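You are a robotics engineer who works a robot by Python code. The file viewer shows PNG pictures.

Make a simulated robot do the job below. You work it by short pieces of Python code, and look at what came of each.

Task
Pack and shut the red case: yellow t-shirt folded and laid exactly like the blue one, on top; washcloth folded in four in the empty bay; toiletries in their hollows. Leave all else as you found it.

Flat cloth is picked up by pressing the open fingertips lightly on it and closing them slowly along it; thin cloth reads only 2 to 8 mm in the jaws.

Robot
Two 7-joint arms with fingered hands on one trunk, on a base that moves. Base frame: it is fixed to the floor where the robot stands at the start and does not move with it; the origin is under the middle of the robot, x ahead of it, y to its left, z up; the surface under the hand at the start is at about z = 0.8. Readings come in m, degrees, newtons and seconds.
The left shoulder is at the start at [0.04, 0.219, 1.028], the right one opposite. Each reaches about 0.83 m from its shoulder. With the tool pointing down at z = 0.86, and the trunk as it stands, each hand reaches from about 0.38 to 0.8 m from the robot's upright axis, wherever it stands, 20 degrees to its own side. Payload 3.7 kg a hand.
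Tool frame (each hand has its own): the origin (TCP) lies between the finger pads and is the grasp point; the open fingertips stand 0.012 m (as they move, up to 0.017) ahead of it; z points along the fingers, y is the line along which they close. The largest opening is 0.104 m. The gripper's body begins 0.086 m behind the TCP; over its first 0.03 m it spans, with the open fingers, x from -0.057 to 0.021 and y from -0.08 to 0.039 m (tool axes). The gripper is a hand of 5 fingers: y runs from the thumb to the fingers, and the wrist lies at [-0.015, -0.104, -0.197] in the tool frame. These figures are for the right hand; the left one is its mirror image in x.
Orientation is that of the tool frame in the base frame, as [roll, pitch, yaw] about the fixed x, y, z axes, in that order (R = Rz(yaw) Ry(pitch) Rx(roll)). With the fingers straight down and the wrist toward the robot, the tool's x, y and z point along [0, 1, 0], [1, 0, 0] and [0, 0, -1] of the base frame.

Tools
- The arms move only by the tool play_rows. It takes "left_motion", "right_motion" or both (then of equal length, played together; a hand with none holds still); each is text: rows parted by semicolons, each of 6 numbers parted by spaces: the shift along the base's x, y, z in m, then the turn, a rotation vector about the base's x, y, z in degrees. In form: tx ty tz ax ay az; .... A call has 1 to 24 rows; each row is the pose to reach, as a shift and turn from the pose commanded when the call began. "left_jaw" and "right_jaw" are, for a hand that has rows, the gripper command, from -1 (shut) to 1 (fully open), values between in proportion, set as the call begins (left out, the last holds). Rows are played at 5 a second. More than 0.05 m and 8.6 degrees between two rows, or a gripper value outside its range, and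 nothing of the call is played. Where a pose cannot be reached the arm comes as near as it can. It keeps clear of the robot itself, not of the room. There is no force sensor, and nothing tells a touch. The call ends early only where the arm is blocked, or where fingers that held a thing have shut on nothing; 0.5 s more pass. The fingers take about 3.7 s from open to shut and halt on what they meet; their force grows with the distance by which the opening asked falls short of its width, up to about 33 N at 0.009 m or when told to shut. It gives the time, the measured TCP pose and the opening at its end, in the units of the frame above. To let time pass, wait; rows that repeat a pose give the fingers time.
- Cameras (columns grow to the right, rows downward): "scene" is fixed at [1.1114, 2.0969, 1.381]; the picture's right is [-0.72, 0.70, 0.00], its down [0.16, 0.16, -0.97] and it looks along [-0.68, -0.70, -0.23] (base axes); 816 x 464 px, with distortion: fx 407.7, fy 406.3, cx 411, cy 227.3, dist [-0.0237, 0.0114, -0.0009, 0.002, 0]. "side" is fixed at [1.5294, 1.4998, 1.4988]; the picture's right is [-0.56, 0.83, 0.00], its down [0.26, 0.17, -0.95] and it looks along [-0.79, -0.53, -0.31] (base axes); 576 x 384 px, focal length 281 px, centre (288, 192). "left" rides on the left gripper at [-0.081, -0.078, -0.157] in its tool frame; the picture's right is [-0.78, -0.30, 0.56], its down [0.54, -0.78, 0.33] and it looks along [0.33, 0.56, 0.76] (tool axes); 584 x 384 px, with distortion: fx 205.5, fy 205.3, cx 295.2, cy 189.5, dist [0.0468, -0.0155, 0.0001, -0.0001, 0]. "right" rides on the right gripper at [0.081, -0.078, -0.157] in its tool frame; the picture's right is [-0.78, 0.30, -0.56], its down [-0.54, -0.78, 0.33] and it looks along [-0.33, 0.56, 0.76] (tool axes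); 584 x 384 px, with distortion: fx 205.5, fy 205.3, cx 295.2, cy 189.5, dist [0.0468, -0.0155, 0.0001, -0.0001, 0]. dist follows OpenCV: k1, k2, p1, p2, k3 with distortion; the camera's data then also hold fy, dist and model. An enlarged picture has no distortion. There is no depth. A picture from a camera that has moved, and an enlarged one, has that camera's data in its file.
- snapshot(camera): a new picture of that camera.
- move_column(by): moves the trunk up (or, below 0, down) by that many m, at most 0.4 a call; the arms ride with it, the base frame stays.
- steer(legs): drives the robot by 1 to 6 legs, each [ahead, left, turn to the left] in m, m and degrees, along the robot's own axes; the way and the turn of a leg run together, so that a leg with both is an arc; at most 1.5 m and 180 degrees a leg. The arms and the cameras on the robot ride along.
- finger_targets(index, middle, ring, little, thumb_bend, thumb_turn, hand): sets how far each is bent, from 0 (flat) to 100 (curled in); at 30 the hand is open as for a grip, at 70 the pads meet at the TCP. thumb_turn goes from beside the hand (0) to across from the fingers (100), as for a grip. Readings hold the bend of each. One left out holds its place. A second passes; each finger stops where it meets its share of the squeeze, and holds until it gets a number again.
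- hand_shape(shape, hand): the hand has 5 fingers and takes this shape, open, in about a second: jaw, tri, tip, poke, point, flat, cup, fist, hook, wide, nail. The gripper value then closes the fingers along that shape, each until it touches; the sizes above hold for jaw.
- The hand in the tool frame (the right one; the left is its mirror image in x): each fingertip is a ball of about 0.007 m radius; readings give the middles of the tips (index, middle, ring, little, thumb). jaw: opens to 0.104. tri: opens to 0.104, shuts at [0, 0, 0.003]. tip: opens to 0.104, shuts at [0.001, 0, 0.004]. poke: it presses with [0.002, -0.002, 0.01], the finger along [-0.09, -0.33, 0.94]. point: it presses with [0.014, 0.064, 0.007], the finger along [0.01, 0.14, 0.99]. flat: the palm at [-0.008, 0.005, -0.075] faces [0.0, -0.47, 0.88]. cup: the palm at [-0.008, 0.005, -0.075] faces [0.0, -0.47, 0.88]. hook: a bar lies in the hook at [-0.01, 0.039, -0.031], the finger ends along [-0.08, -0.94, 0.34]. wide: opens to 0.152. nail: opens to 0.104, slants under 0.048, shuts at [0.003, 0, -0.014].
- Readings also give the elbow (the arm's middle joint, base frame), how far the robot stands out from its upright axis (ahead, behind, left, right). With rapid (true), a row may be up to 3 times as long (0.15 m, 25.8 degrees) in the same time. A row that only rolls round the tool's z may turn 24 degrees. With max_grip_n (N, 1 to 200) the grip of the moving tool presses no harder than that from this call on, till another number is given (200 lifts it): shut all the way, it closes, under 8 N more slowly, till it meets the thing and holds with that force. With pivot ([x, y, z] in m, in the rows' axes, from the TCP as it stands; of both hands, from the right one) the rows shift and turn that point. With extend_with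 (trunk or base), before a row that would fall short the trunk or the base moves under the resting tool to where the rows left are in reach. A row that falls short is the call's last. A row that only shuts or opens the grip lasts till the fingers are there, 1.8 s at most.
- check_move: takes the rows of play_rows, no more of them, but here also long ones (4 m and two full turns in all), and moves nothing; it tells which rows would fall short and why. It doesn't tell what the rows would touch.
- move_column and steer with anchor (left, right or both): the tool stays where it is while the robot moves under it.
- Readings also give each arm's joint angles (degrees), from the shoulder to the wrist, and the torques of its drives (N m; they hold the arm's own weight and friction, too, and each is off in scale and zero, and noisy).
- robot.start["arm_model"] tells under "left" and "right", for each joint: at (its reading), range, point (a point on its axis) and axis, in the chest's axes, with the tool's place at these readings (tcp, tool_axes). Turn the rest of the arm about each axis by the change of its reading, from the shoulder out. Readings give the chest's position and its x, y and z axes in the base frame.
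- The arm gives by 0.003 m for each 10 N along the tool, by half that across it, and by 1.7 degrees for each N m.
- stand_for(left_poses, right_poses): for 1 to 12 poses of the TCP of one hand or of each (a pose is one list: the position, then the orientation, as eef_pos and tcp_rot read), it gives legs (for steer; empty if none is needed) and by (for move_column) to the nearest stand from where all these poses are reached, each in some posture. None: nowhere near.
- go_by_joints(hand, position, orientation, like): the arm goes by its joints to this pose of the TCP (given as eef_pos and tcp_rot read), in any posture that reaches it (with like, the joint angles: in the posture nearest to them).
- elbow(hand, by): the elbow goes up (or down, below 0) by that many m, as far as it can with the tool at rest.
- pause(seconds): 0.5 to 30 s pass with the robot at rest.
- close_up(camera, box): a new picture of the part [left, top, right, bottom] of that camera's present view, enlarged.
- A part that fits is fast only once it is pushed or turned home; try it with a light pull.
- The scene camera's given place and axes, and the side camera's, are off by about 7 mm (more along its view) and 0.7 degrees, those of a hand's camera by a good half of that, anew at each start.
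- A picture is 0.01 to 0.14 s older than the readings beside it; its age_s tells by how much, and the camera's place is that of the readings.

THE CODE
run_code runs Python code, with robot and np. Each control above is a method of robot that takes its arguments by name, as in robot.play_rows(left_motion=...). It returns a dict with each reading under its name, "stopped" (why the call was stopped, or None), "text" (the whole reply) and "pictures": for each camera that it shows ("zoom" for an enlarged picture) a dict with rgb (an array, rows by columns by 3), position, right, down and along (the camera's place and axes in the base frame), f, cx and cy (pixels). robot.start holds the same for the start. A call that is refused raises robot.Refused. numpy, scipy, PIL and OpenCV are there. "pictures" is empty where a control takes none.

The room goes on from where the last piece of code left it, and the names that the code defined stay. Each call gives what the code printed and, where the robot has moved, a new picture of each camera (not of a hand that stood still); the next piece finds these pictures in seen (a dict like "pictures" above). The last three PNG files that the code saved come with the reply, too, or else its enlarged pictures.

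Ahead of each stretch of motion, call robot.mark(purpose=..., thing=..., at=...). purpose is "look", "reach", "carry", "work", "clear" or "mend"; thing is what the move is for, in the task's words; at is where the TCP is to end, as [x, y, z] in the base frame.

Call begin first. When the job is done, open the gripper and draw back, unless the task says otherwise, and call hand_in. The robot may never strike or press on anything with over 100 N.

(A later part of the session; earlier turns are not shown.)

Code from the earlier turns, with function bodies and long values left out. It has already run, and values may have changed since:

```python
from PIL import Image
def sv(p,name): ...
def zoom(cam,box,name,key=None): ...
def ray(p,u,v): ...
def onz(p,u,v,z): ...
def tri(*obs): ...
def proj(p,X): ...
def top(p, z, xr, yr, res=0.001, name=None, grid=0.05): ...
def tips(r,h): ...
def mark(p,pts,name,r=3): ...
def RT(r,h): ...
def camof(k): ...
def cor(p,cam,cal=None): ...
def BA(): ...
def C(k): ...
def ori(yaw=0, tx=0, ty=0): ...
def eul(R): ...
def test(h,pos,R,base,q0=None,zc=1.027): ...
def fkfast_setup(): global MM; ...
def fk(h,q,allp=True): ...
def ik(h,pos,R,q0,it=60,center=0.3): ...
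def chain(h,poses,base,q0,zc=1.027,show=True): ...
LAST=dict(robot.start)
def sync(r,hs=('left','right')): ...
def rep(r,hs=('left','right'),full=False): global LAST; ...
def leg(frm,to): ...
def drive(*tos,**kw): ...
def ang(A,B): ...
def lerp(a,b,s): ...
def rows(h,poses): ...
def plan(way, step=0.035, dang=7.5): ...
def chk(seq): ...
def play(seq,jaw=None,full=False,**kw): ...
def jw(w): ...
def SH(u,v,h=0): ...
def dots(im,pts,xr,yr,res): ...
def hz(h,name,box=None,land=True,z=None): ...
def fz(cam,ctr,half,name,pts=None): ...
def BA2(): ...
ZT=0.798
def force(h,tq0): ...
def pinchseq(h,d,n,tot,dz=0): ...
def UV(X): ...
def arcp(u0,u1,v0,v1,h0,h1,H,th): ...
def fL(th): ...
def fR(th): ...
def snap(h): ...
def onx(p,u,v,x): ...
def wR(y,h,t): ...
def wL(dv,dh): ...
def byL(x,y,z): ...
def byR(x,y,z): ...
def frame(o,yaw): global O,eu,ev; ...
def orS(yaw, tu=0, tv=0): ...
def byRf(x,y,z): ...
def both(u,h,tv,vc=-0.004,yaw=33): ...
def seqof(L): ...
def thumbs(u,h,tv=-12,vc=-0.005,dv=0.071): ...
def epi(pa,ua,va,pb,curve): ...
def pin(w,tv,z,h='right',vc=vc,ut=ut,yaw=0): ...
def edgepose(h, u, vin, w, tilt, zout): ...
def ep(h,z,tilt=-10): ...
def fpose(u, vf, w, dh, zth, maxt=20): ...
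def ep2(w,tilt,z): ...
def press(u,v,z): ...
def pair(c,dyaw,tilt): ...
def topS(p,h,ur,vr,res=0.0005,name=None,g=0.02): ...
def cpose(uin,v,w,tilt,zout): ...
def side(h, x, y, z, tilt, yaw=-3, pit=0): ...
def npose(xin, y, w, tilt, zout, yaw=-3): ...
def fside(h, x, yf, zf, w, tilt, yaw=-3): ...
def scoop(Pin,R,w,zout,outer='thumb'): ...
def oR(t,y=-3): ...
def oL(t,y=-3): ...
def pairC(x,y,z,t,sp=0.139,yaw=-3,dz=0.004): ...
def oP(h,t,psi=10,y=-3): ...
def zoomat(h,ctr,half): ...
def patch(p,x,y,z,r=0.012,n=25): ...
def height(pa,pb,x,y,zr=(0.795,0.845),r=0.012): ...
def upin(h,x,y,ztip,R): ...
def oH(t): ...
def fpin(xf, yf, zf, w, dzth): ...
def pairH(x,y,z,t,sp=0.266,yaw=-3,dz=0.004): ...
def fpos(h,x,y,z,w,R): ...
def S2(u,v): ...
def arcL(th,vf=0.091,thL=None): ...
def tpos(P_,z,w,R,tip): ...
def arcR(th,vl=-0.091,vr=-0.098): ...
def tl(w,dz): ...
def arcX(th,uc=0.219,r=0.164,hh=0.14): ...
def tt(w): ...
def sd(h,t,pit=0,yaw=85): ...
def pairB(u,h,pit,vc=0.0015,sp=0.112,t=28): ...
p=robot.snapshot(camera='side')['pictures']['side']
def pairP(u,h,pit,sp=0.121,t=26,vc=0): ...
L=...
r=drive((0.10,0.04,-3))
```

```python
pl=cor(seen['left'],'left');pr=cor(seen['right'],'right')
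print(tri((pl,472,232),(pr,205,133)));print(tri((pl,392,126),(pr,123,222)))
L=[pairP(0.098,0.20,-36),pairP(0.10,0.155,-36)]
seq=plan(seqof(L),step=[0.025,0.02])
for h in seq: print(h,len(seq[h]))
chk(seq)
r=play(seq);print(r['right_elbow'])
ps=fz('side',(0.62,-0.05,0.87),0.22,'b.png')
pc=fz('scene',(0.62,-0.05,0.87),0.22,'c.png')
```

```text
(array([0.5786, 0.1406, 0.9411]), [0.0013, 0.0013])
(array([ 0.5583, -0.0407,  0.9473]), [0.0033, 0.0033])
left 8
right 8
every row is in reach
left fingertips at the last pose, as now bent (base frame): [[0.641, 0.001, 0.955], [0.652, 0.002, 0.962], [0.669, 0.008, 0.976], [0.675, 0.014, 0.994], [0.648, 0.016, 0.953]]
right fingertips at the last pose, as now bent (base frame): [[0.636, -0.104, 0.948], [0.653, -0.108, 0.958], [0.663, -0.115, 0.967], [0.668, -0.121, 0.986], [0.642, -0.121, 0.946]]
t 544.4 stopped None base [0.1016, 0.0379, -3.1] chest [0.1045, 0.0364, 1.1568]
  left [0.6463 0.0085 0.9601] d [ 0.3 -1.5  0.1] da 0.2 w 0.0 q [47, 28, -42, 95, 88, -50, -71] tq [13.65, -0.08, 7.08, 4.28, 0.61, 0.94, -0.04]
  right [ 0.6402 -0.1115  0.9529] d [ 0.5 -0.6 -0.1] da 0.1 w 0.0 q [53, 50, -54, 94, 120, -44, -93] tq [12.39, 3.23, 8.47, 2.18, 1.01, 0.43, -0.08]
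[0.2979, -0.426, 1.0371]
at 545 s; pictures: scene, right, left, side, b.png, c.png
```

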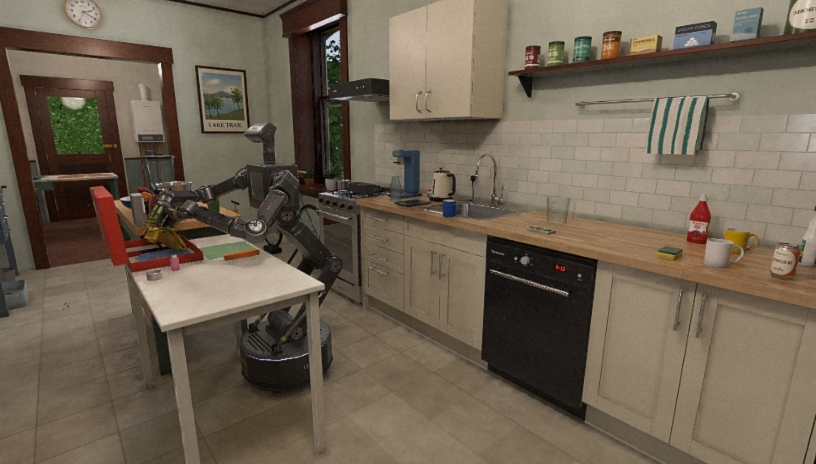

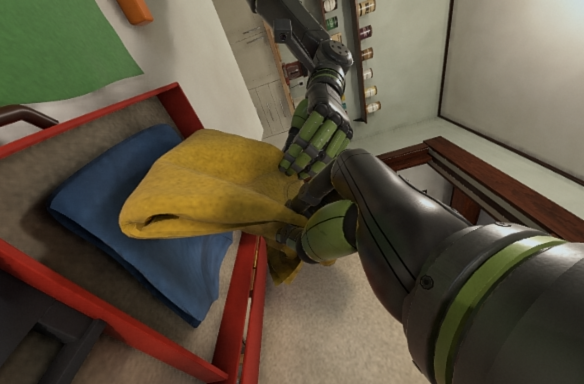

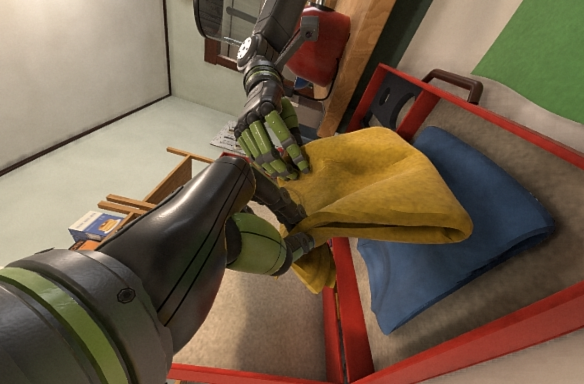

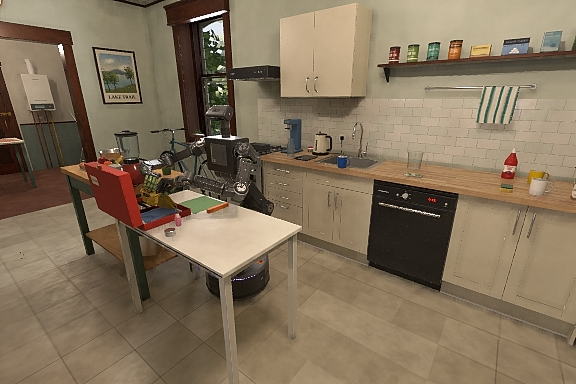

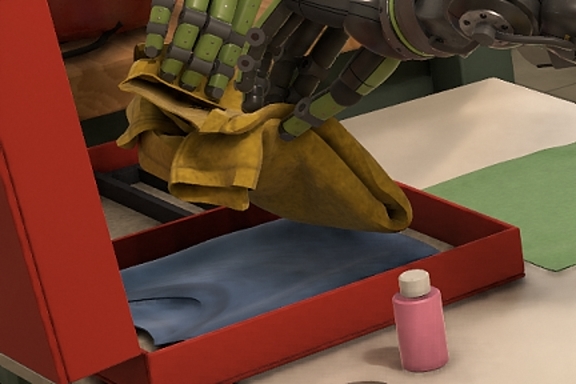

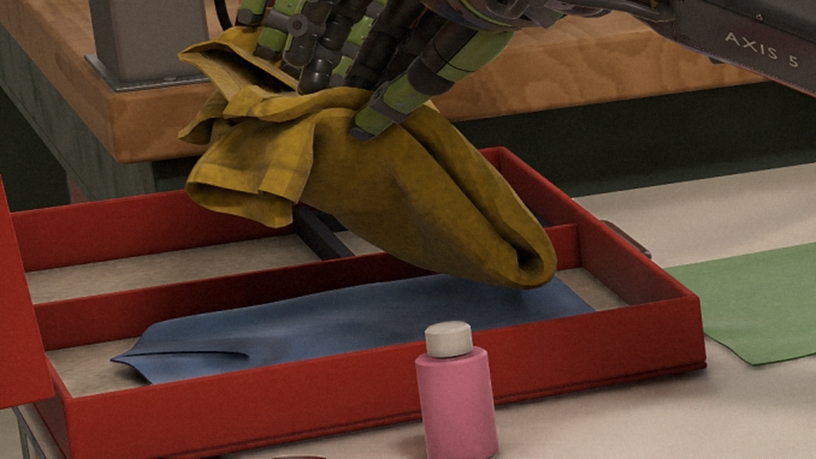

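```python
pl=cor(seen['left'],'left');pr=cor(seen['right'],'right')
for nm,obs in [('yL',[(pl,472,230),(pr,205,130)]),('yL4',[(pl,472,230),(ps,412,217),(pc,555,268)]),('yR',[(pl,385,128),(pr,120,222)]),('bL',[(pl,556,226),(pr,168,124)]),('bR',[(pl,425,126),(pr,50,208)]),('bCL',[(pl,385,334),(pc,112,360)]),]:
    X,e=tri(*obs);print(nm,X,UV(X),e)
X,e=tri((ps,170,185),(pc,187,190));print('hemtip',UV(X),e)
X,e=tri((ps,248,208),(pc,292,224));print('hem2',UV(X),e)
X,e=tri((ps,120,85),(pc,180,55));print('collar',UV(X),e)
X,e=tri((ps,118,143),(pc,179,138));print('hemR',UV(X),e)
print(UV(tips(LAST,'left')[4]),UV(tips(LAST,'right')[4]))
a=hz('left','a.png',box=[260,90,584,350],land=False);b=hz('right','b.png',box=[20,80,344,340],land=False)
```

```text
yL [0.5757 0.0368 0.8546] [0.0284 0.0836 0.0566] [0.0012, 0.0012]
yL4 [0.5759 0.0378 0.8578] [0.0286 0.0847 0.0598] [0.0008, 0.0013, 0.001]
yR [ 0.5609 -0.148   0.862 ] [ 0.0233 -0.1017  0.064 ] [0.0009, 0.0009]
bL [0.5541 0.0391 0.8114] [0.0067 0.0848 0.0134] [0.0008, 0.0008]
bR [ 0.5418 -0.138   0.8188] [ 0.0037 -0.0927  0.0208] [0.0002, 0.0002]
bCL [0.7685 0.0193 0.8266] [0.2218 0.0763 0.0286] [0.0198, 0.0198]
hemtip [0.1846 0.0379 0.122 ] [0.0011, 0.0011]
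hem2 [0.1449 0.0664 0.1006] [0.0009, 0.0009]
collar [ 0.1686 -0.0467  0.1775] [0.0002, 0.0002]
hemR [ 0.1727 -0.0576  0.1303] [0.0008, 0.0008]
[0.102  0.0664 0.1549] [ 0.104  -0.0698  0.1478]
at 545 s; pictures: a.png, b.png
```

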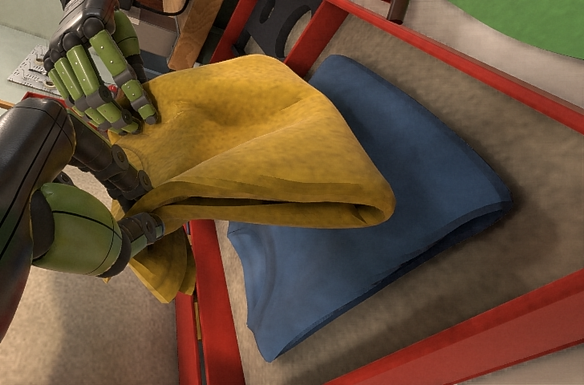

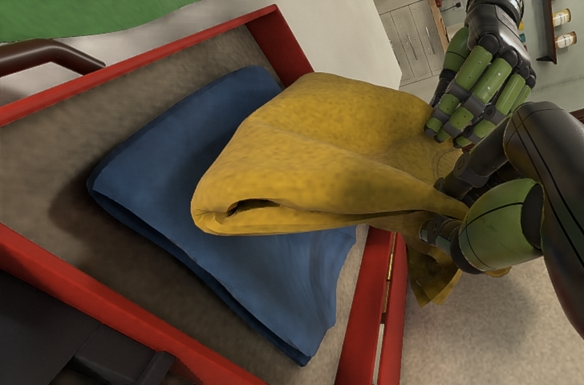

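```python
vc=0.004
L=[pairP(0.088,0.124,-36,vc=vc),pairP(0.112,0.108,-36,vc=vc),pairP(0.130,0.090,-36,vc=vc),pairP(0.141,0.076,-36,vc=vc)]
seq=plan(seqof(L),step=0.012)
r=play(seq);print(r['right_elbow'])
ps=fz('side',(0.65,-0.05,0.85),0.18,'b.png')
pc=fz('scene',(0.65,-0.05,0.85),0.18,'c.png')
```

```text
t 547.4 stopped None base [0.1016, 0.0379, -3.1] chest [0.1049, 0.0363, 1.1571]
  left [0.6864 0.0104 0.8813] d [-0.8 -1.4  0.3] da 0.3 w 0.0 q [44, 22, -41, 78, 94, -49, -91] tq [14.12, -0.31, 5.98, 5.62, 0.61, 0.77, 0.03]
  right [ 0.6807 -0.1103  0.8744] d [-0.1 -1.3  0.4] da 0.3 w 0.0 q [49, 40, -53, 75, 122, -48, -108] tq [14.07, 2.83, 7.33, 3.73, 1.15, 0.14, -0.09]
[0.3208, -0.384, 1.0001]
at 548 s; pictures: scene, right, left, side, b.png, c.png
```

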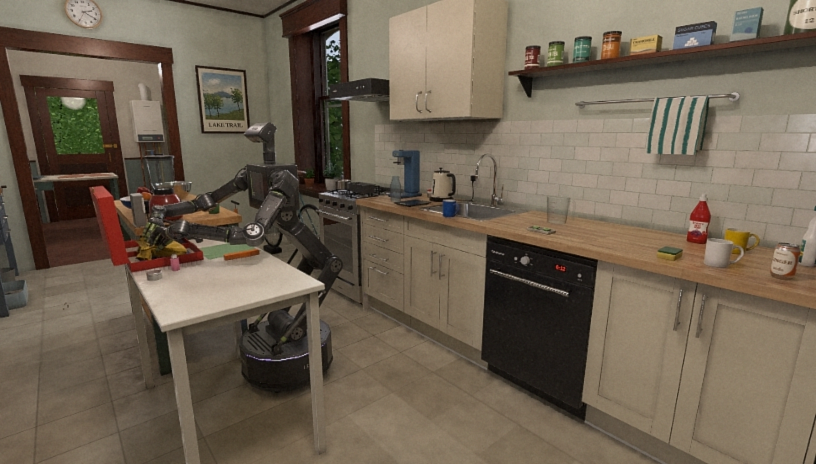

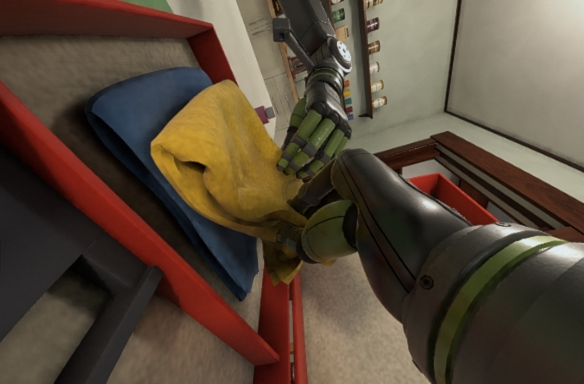

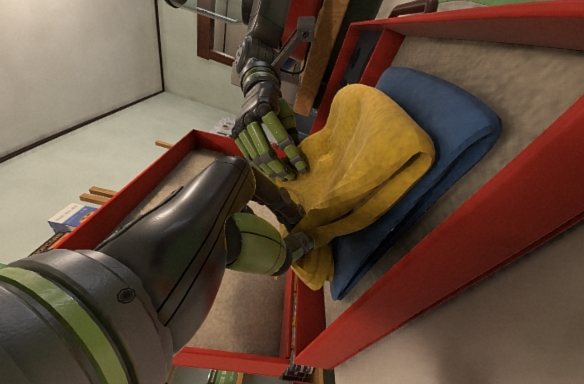

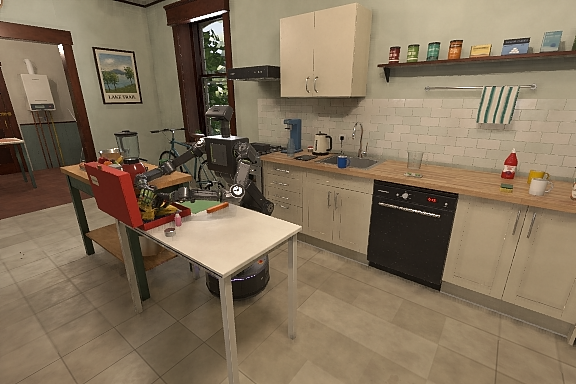

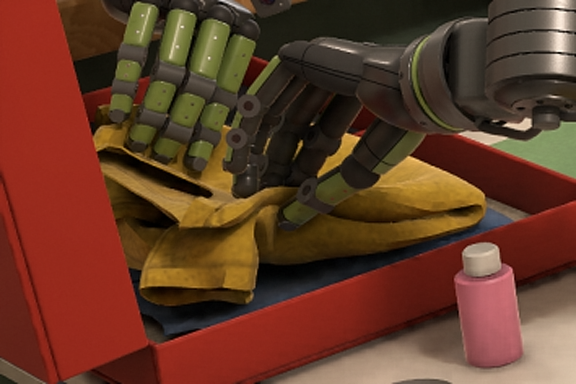

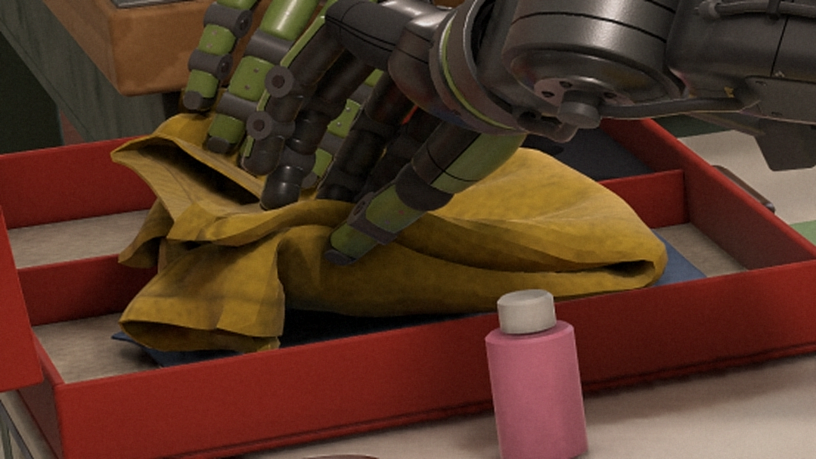

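```python
pl=cor(seen['left'],'left');pr=cor(seen['right'],'right')
for nm,obs in [('yL',[(pl,434,155),(pr,228,81)]),('yL4',[(pl,434,155),(ps,486,208),(pc,666,260)]),('yR',[(pl,352,85),(pr,151,148)]),('bL',[(pl,501,125),(pr,195,68)]),('bR',[(pl,392,68),(pr,85,108)]),]:
    X,e=tri(*obs);print(nm,X,UV(X),e)
X,e=tri((ps,140,288),(pc,120,322));print('hemtip',UV(X),e)
X,e=tri((ps,254,292),(pc,284,335));print('hem2',UV(X),e)
a=hz('left','a.png',box=[260,50,584,320],land=False);b=hz('right','b.png',box=[20,50,344,320],land=False)
```

```text
yL [0.574  0.0411 0.8358] [0.0264 0.0878 0.0378] [0.0043, 0.0043]
yL4 [0.5769 0.0443 0.8409] [0.0292 0.0911 0.0429] [0.001, 0.0021, 0.0026]
yR [ 0.5642 -0.1562  0.8465] [ 0.027  -0.1097  0.0485] [0.0043, 0.0043]
bL [0.5506 0.0324 0.8085] [0.0035 0.0779 0.0105] [0.0041, 0.0041]
bR [ 0.5385 -0.1368  0.8161] [ 0.0003 -0.0917  0.0181] [0.0006, 0.0006]
hemtip [0.2257 0.0428 0.0436] [0.0004, 0.0004]
hem2 [0.1722 0.069  0.0312] [0.0018, 0.0018]
at 548 s; pictures: a.png, b.png
```

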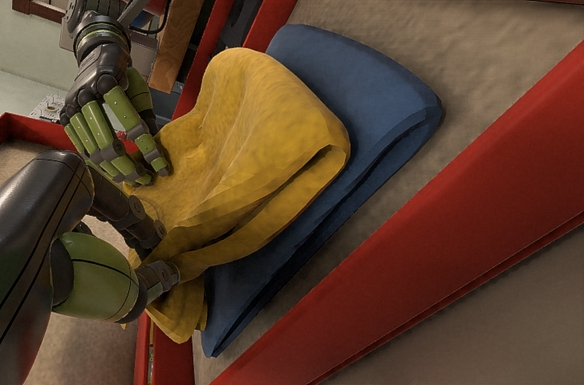

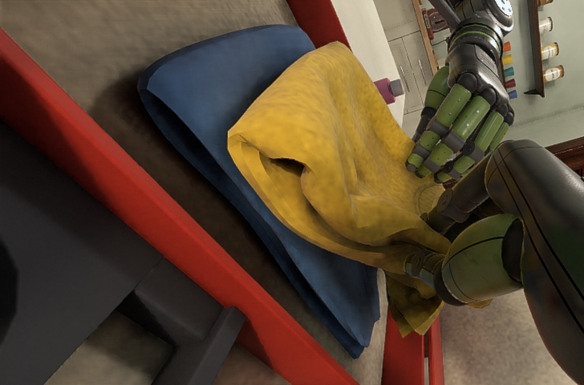

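```python
vc=0.005
L=[pairP(0.130,0.074,-27,vc=vc,sp=0.123),pairP(0.122,0.066,-20,vc=vc,sp=0.127),pairP(0.120,0.055,-16,vc=vc,sp=0.132),pairP(0.123,0.045,-14,vc=vc,sp=0.137)]
seq=plan(seqof(L),step=0.008,dang=5);chk(seq)
r=play(seq);print(r['right_elbow'])
ps=fz('side',(0.65,-0.05,0.85),0.18,'b.png')
pc=fz('scene',(0.65,-0.05,0.85),0.18,'c.png')
```

```text
every row is in reach
left fingertips at the last pose, as now bent (base frame): [[0.663, 0.012, 0.847], [0.676, 0.014, 0.849], [0.697, 0.02, 0.856], [0.709, 0.025, 0.87], [0.669, 0.028, 0.843]]
right fingertips at the last pose, as now bent (base frame): [[0.657, -0.108, 0.84], [0.677, -0.112, 0.843], [0.689, -0.119, 0.847], [0.702, -0.125, 0.863], [0.662, -0.125, 0.835]]
t 550.3 stopped None base [0.1016, 0.0379, -3.1] chest [0.1043, 0.0364, 1.1572]
  left [0.6689 0.0189 0.8527] d [-0.8 -2.9  2.7] da 0.4 w 0.0 q [48, 20, -44, 67, 100, -60, -79] tq [13.32, 1.21, 5.04, 3.1, 0.02, -0.04, -0.09]
  right [ 0.6625 -0.1142  0.8449] d [-0.   0.9  1.9] da 0.2 w 0.0 q [54, 36, -59, 64, 125, -59, -94] tq [12.91, 4.64, 5.18, 2.03, 0.45, -0.13, -0.14]
[0.3442, -0.3689, 1.012]
at 551 s; pictures: scene, right, left, side, b.png, c.png
```

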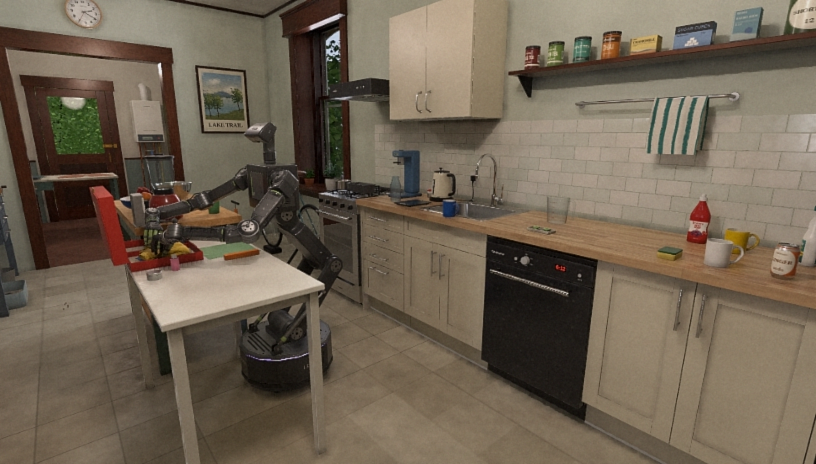

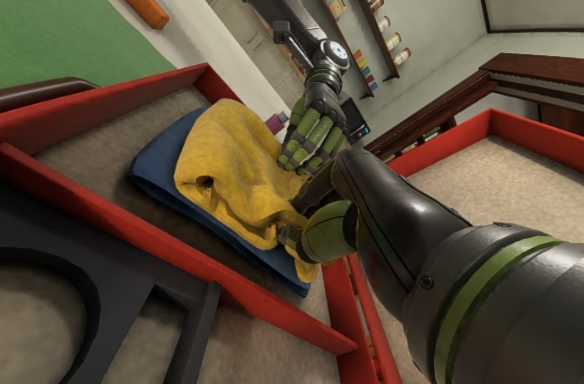

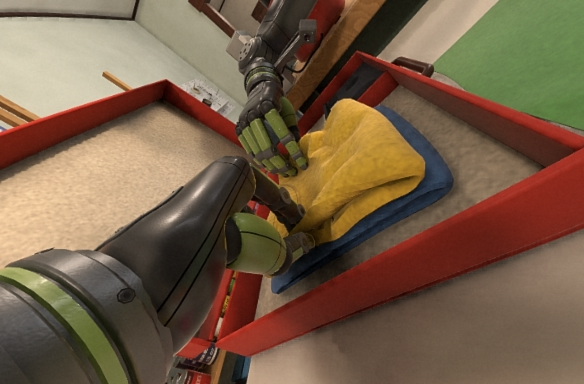

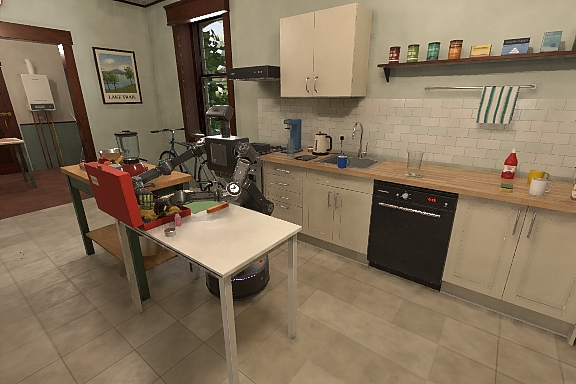

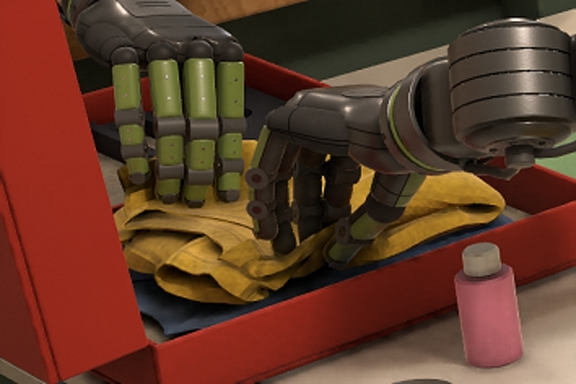

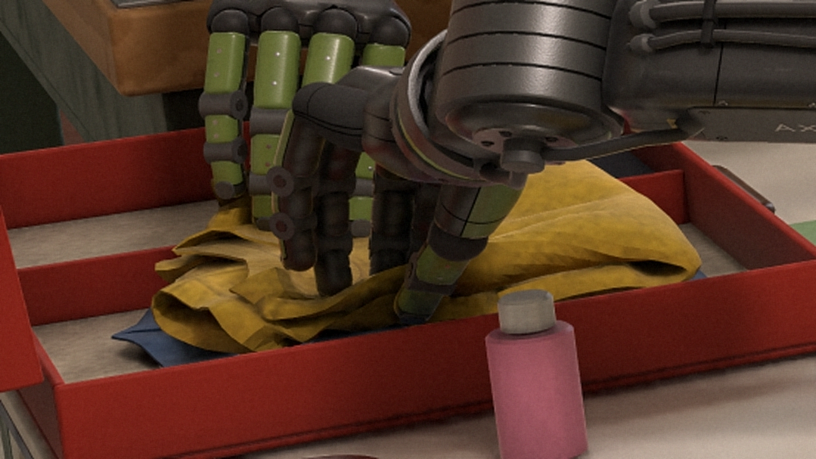

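```python
a=hz('left','a.png',box=[240,80,480,310],land=False)
ps=fz('side',(0.73,-0.02,0.84),0.09,'b.png')
pc=fz('scene',(0.73,-0.02,0.84),0.09,'c.png')
pl=cor(seen['left'],'left');pr=cor(seen['right'],'right')
for nm,obs in [('yL',[(pl,425,165),(pr,232,99)]),('yR',[(pl,345,99),(pr,176,180)]),('bL',[(pl,452,182),(pr,205,107)]),('bR',[(pl,385,106),(pr,133,170)]),]:
    X,e=tri(*obs);print(nm,X,UV(X),e)
```

```text
yL [0.56   0.0368 0.8403] [0.0127 0.0828 0.0423] [0.0022, 0.0022]
yR [ 0.5596 -0.1609  0.8549] [ 0.0226 -0.1147  0.0569] [0.0032, 0.0032]
bL [0.55   0.0304 0.8087] [0.003  0.0759 0.0107] [0.0032, 0.0032]
bR [ 0.5378 -0.1319  0.8164] [-0.0006 -0.0868  0.0184] [0.0021, 0.0021]
at 555 s; pictures: a.png, b.png, c.png
```

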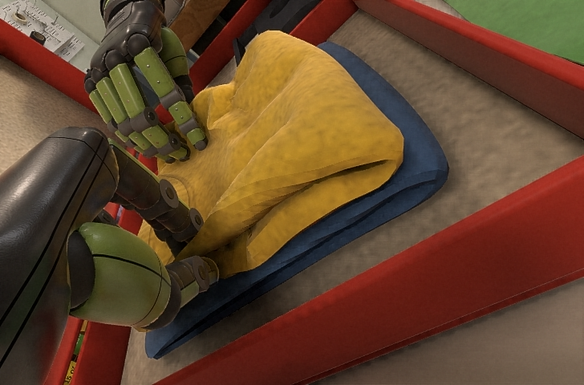

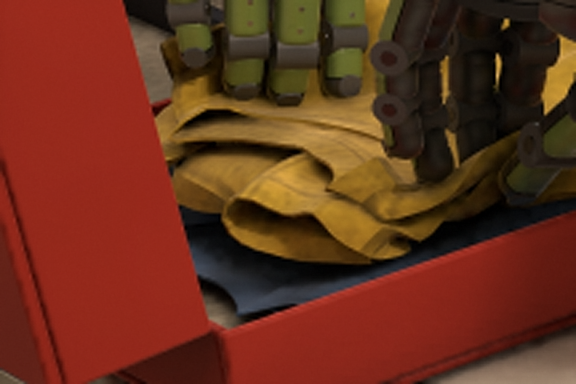

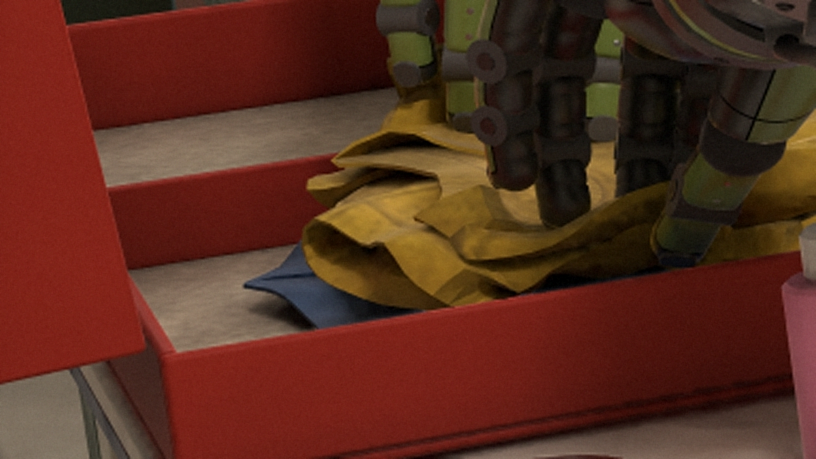

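```python
for h in('left','right'): print(h,[UV(t).round(3) for t in tips(LAST,h)])
robot.mark(purpose='clear',thing='yellow t-shirt',at=[0.64,-0.05,0.98])
vc=0.004
L1=[pairP(0.132,0.049,-14,vc=vc,sp=0.140)]
r=play(plan(seqof(L1),step=0.005))
L2=[pairP(0.132,0.054,-14,vc=vc,sp=0.165,t=24)]
seq=plan(seqof(L2),step=0.003);print(len(seq['left']))
r=play(seq,jaw={'left':jw(0.028),'right':jw(0.028)})
if r['stopped']: sync(LAST)
for h in('left','right'): print(h,[UV(t).round(3) for t in tips(LAST,h)])
ps=fz('side',(0.65,-0.05,0.85),0.18,'b.png')
pc=fz('scene',(0.65,-0.05,0.85),0.18,'c.png')
```

```text
left [array([0.116, 0.062, 0.052]), array([0.129, 0.063, 0.054]), array([0.15 , 0.072, 0.061]), array([0.162, 0.078, 0.074]), array([0.123, 0.078, 0.047])]
right [array([ 0.117, -0.055,  0.044]), array([ 0.136, -0.058,  0.047]), array([ 0.149, -0.064,  0.052]), array([ 0.162, -0.07 ,  0.068]), array([ 0.124, -0.071,  0.039])]
t 555.8 stopped None base [0.1016, 0.0379, -3.1] chest [0.1049, 0.0364, 1.1571]
  left [0.6777 0.0191 0.855 ] d [-1.  -2.7  1. ] da 0.6 w 0.0 q [50, 19, -44, 64, 100, -61, -80] tq [15.16, 1.28, 5.92, 4.36, 0.24, 0.46, -0.01]
  right [ 0.6713 -0.1172  0.847 ] d [-0.1  0.8 -0. ] da 0.2 w 0.0 q [56, 35, -59, 61, 125, -61, -94] tq [14.37, 3.7, 6.85, 1.93, 0.72, 0.1, -0.15]
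5
t 557.4 stopped None base [0.1016, 0.0379, -3.1] chest [0.1054, 0.0365, 1.1571]
  left [0.6789 0.0331 0.8595] d [-0.4 -1.2  0.5] da 0.4 w 0.0275 q [50, 21, -44, 66, 99, -61, -78] tq [15.82, -1.07, 5.96, 4.73, 0.84, 0.51, -0.01]
  right [ 0.6709 -0.1316  0.8527] d [ 0.2 -1.1  0.7] da 0.5 w 0.0297 q [56, 37, -59, 62, 124, -61, -93] tq [14.78, 2.62, 6.83, 3.14, 1.33, -0.04, -0.02]
left [array([0.127, 0.065, 0.065]), array([0.143, 0.065, 0.068]), array([0.157, 0.067, 0.076]), array([0.169, 0.072, 0.091]), array([0.133, 0.104, 0.049])]
right [array([ 0.126, -0.058,  0.058]), array([ 0.143, -0.059,  0.062]), array([ 0.159, -0.062,  0.07 ]), array([ 0.17 , -0.068,  0.084]), array([ 0.133, -0.099,  0.043])]
at 557 s; pictures: scene, right, left, side, b.png, c.png
```

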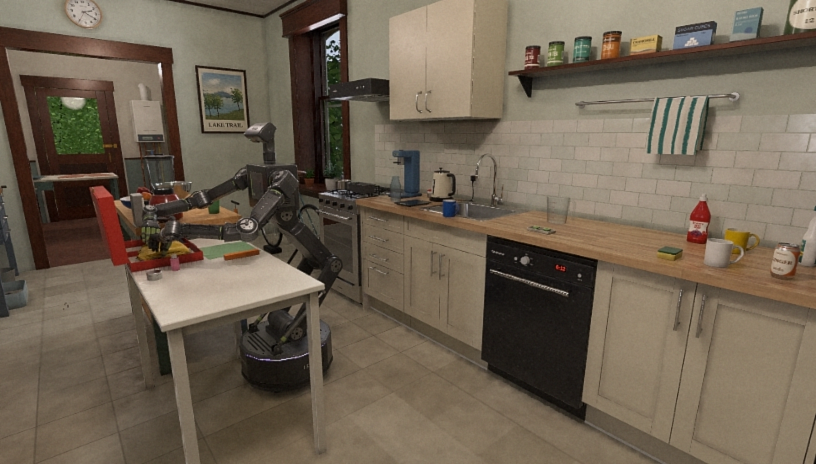

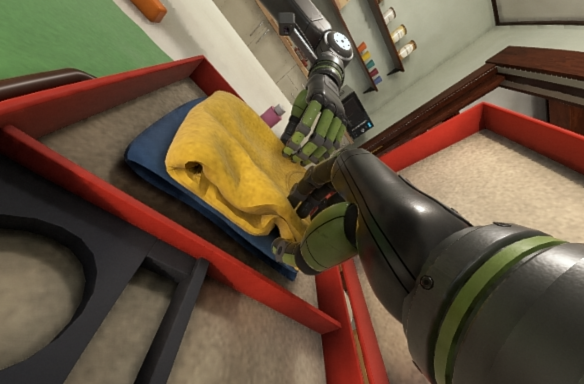

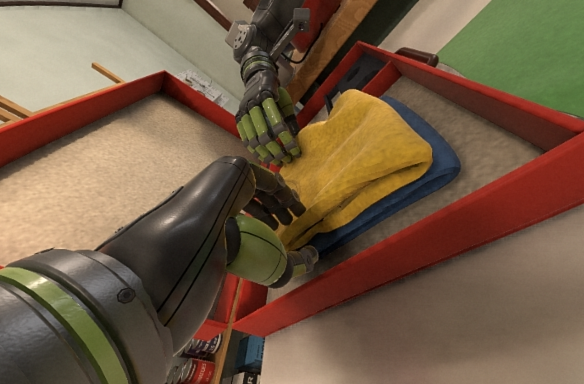

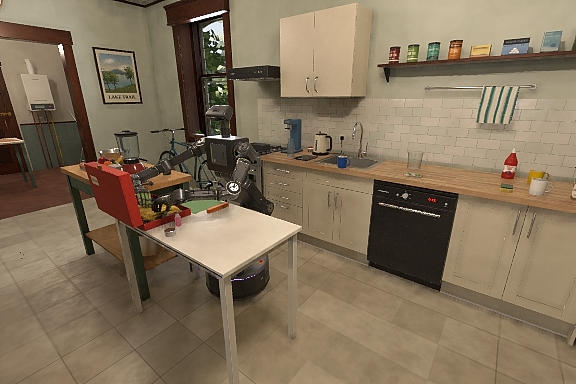

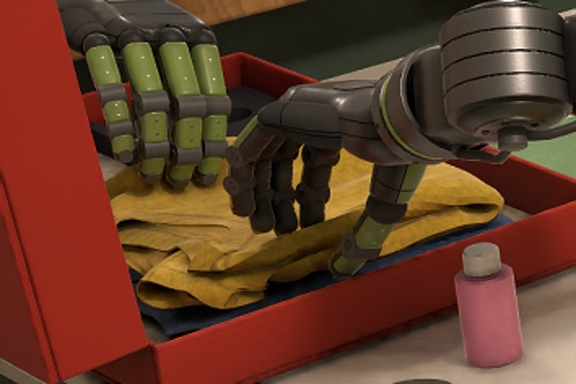

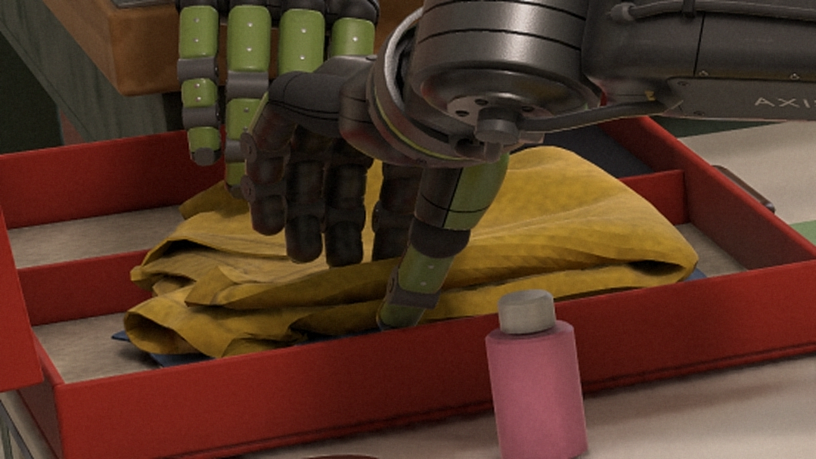

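```python
L=[pairP(0.130,0.075,-14,vc=vc,sp=0.18,t=22),pairP(0.10,0.16,-10,vc=vc,sp=0.21,t=10),pairP(0.04,0.21,-5,vc=vc,sp=0.22,t=0)]
seq=plan(seqof(L),step=[0.012,0.03,0.035]);chk(seq)
r=play(seq)
ps=fz('side',(0.65,-0.05,0.85),0.18,'b.png')
pc=fz('scene',(0.65,-0.05,0.85),0.18,'c.png')
pl=snap('left');pr=snap('right')
a=topS(pl,0.04,(-0.06,0.3),(-0.16,0.16),0.0007,None,0.05);b=topS(pr,0.04,(-0.06,0.3),(-0.16,0.16),0.0007,None,0.05)
Image.fromarray(np.hstack([a,b])).save('a.png')
```

```text
every row is in reach
left fingertips at the last pose, as now bent (base frame): [[0.584, 0.044, 1.011], [0.601, 0.044, 1.012], [0.616, 0.044, 1.018], [0.63, 0.044, 1.032], [0.588, 0.087, 1.012]]
right fingertips at the last pose, as now bent (base frame): [[0.575, -0.133, 1.004], [0.592, -0.135, 1.005], [0.608, -0.137, 1.01], [0.621, -0.137, 1.024], [0.575, -0.176, 1.005]]
t 560.4 stopped None base [0.1016, 0.0379, -3.1] chest [0.1051, 0.0364, 1.1557]
  left [0.5884 0.0643 1.0154] d [-0.5 -2.3  0.4] da 0.2 w 0.0273 q [72, 31, -53, 96, 89, -82, -27] tq [15.12, -1.42, 7.37, 2.36, 0.24, 0.81, 0.01]
  right [ 0.5779 -0.1543  1.008 ] d [ 0.5 -1.2  0. ] da 0.5 w 0.0297 q [82, 52, -70, 96, 108, -73, -43] tq [11.96, -0.17, 8.1, 0.53, 0.81, 0.43, -0.03]
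at 560 s; pictures: scene, right, left, side, b.png, c.png, a.png
```

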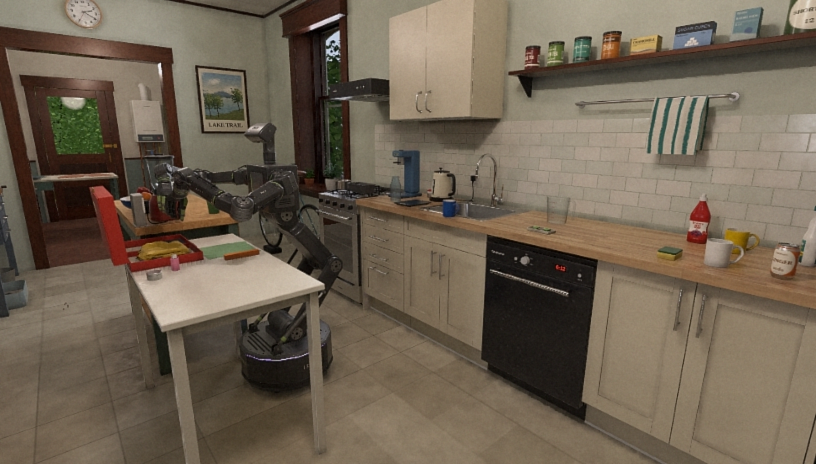

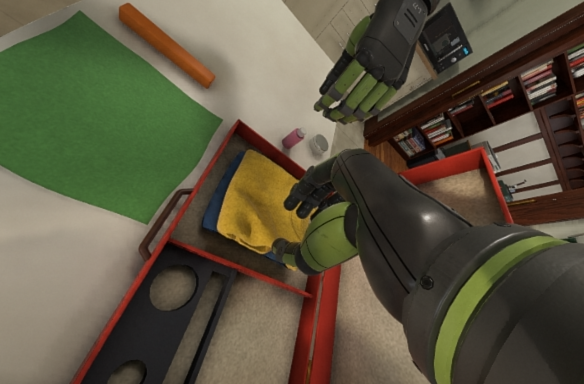

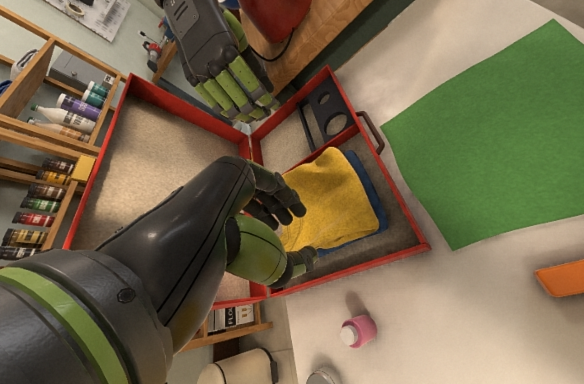

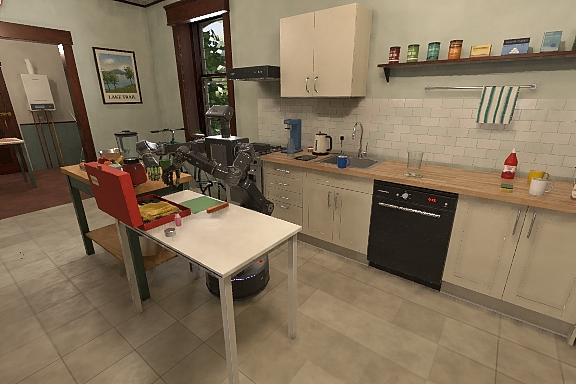

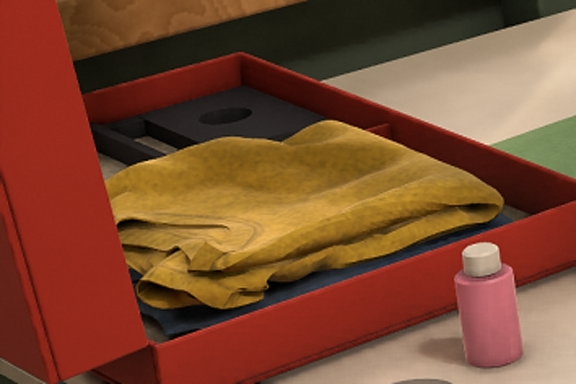

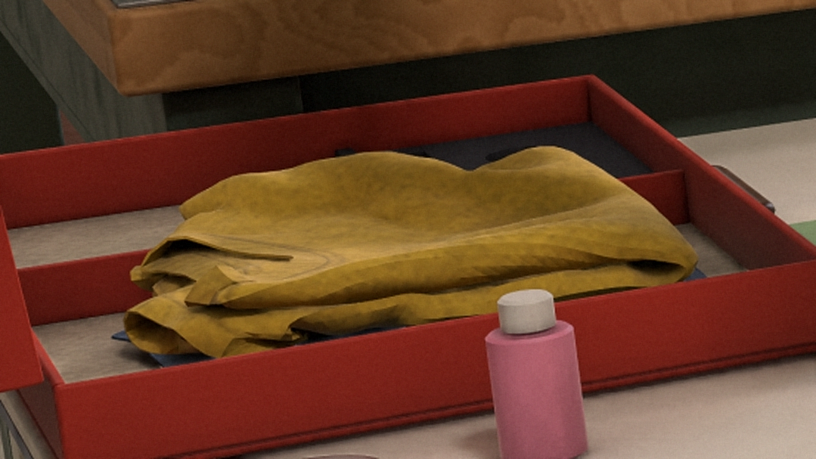

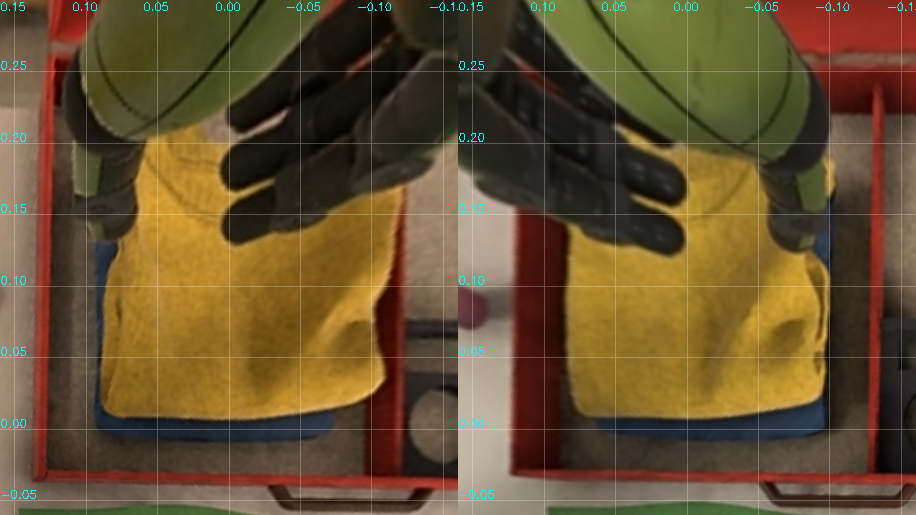

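```python
a=hz('right','a.png',box=[190,130,370,290],land=False);b=hz('left','b.png',box=[250,130,430,280],land=False)
X,e=tri((ps,325,121),(pc,545,146));print(UV(X),e)
X,e=tri((ps,225,137),(pc,375,152));print(UV(X),e)
```

```text
[ 0.0367 -0.0802  0.0642] [0.0002, 0.0002]
[ 0.1065 -0.0739  0.0749] [0.0005, 0.0005]
at 560 s; pictures: a.png, b.png
```

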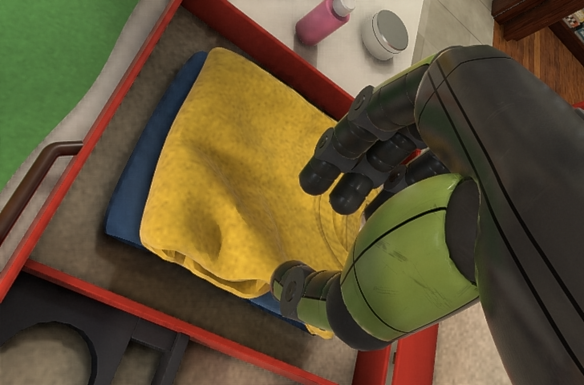

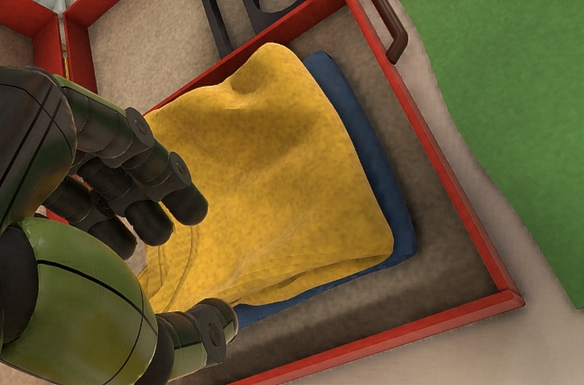

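```python
a=top(pl,ZT+0.002,(0.18,0.56),(-0.30,0.22),0.001,None,0.05);b=top(pr,ZT+0.002,(0.18,0.56),(-0.30,0.22),0.001,None,0.05)
Image.fromarray(np.hstack([a,b])).save('a.png')
ps2=fz('side',(0.36,-0.02,0.80),0.25,'b.png')
pc2=fz('scene',(0.36,-0.02,0.80),0.25,'c.png')
```

```text
at 560 s; pictures: a.png, b.png, c.png
```

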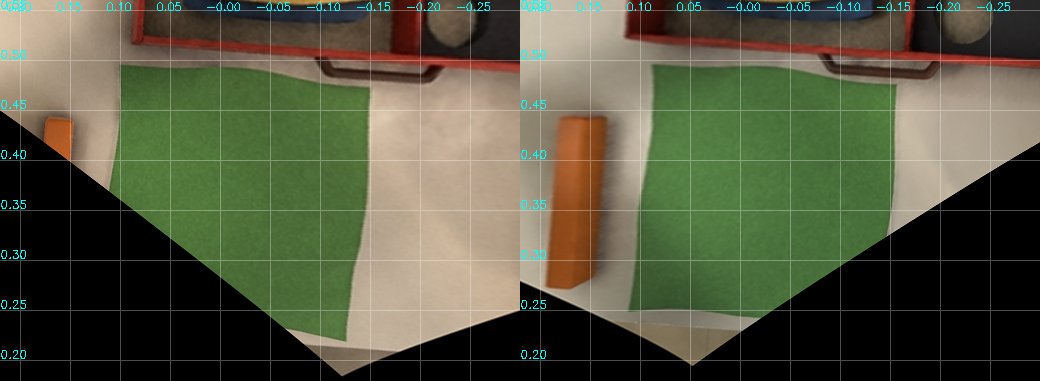

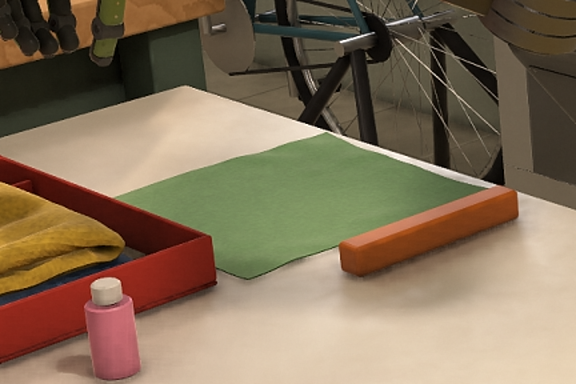

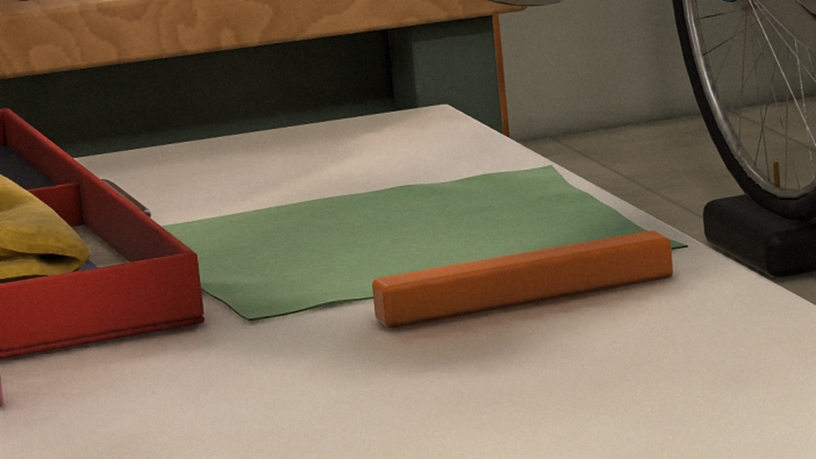

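```python
robot.mark(purpose='work',thing='yellow t-shirt',at=SH(0.071,-0.071,0.05).tolist())
Rr=orS(0)
Lp=(np.array([0.54,0.14,1.01]),orS(-15))
way={'right':[(SH(0.074,-0.063,0.125),Rr),(SH(0.074,-0.063,0.088),Rr)],'left':[Lp,Lp]}
seq=plan(way,step=[0.035,0.02]);chk(seq)
for h in seq: chain(h,seq[h][::4]+[seq[h][-1]],LAST['robot x, y, heading'],np.array(LAST[h+'_joint angles']),1.156)
```

```text
every row is in reach
left fingertips at the last pose, as now bent (base frame): [[0.558, 0.126, 1.006], [0.563, 0.142, 1.006], [0.569, 0.157, 1.01], [0.575, 0.171, 1.023], [0.519, 0.145, 1.007]]
right fingertips at the last pose, as now bent (base frame): [[0.635, -0.108, 0.882], [0.634, -0.125, 0.882], [0.634, -0.142, 0.886], [0.634, -0.156, 0.898], [0.592, -0.112, 0.883]]
  right [ 0.58 -0.15  1.  ] err 0.000 0.0 marg 45 [ 83.  52. -73.  99. 105. -68. -35.] elb [ 0.33 -0.43  1.14]
  right [ 0.59 -0.14  0.97] err 0.000 0.0 marg 35 [ 84.  53. -80. 108.  82. -58.   6.] elb [ 0.33 -0.44  1.14]
  right [ 0.6  -0.12  0.94] err 0.000 0.0 marg 32 [ 83.  47. -85. 112.  58. -66.  49.] elb [ 0.35 -0.41  1.13]
  right [ 0.61 -0.11  0.9 ] err 0.000 0.0 marg 34 [ 83.  39. -91. 109.  47. -75.  76.] elb [ 0.38 -0.38  1.12]
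  right [ 0.61 -0.11  0.89] err 0.000 0.0 marg 35 [ 82.  39. -94. 109.  45. -73.  78.] elb [ 0.38 -0.38  1.12]
  left [0.58 0.07 1.01] err 0.000 0.0 marg 42 [ 79.  37. -64. 100.  92. -73. -21.] elb [0.43 0.41 1.11]
  left [0.57 0.1  1.01] err 0.000 0.0 marg 30 [ 83.  45. -71. 113.  81. -68.  11.] elb [0.4  0.45 1.14]
  left [0.55 0.12 1.01] err 0.000 0.0 marg 20 [ 89.  50. -79. 123.  70. -72.  44.] elb [0.39 0.47 1.16]
  left [0.54 0.14 1.01] err 0.000 0.0 marg 15 [ 98.  50. -88. 129.  66. -77.  67.] elb [0.38 0.47 1.19]
  left [0.54 0.14 1.01] err 0.000 0.0 marg 15 [101.  50. -92. 129.  66. -75.  68.] elb [0.38 0.47 1.2 ]
at 560 s; pictures: scene, side
```

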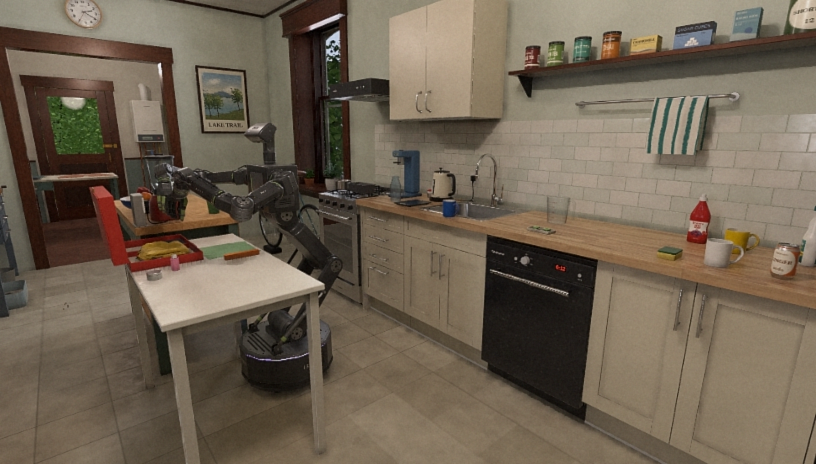

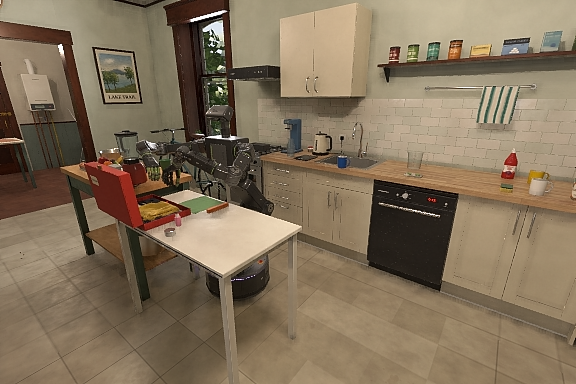

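```python
Lp=(np.array([0.58,0.14,1.0]),orS(-15))
way={'right':[(SH(0.074,-0.063,0.125),Rr),(SH(0.074,-0.063,0.088),Rr)],'left':[Lp,Lp]}
r=play(plan(way,step=[0.035,0.02]),jaw={'left':jw(0.044),'right':jw(0.05)})
seq=plan({'right':[(SH(0.074,-0.066,0.064),Rr),(SH(0.072,-0.071,0.051),Rr)]},step=[0.012,0.005])
r=play(seq)
r=play(plan({'right':[(SH(0.070,-0.073,0.051),Rr)]},step=0.002),jaw={'right':jw(0.062)})
ps=fz('side',(0.65,-0.05,0.85),0.18,'b.png')
pc=fz('scene',(0.65,-0.05,0.85),0.18,'c.png')
```

```text
t 564.4 stopped None base [0.1016, 0.0379, -3.1] chest [0.1049, 0.0374, 1.1569]
  right [ 0.6144 -0.1131  0.8861] d [ 0.8 -1.1  0.1] da 0.1 w 0.0502 q [74, 40, -84, 109, 42, -77, 73] tq [13.36, 0.72, 8.06, 1.4, -0.35, 0.02, -0.08]
  left [0.5796 0.1387 1.0003] d [-0.4 -1.3  0.3] da 0.1 w 0.0429 q [68, 41, -55, 120, 54, -93, 50] tq [13.48, -0.65, 6.87, 1.37, -0.64, 0.55, 0.0]
t 566.8 stopped None base [0.1016, 0.0379, -3.1] chest [0.1048, 0.0375, 1.1569]
  right [ 0.6108 -0.1209  0.8488] d [-0.4 -1.  -0.2] da 0.2 w 0.0494 q [70, 40, -86, 108, 37, -74, 74] tq [12.32, 1.36, 6.75, 2.03, -0.21, -0.12, -0.07]
t 567.7 stopped None base [0.1016, 0.0379, -3.1] chest [0.1047, 0.0374, 1.1569]
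  right [ 0.6088 -0.1228  0.8493] d [-0.3 -1.   0.3] da 0.1 w 0.0624 q [70, 41, -86, 108, 37, -74, 74] tq [12.82, 0.94, 7.79, 2.04, -0.34, 0.0, -0.17]
at 569 s; pictures: scene, right, left, side, b.png, c.png
```

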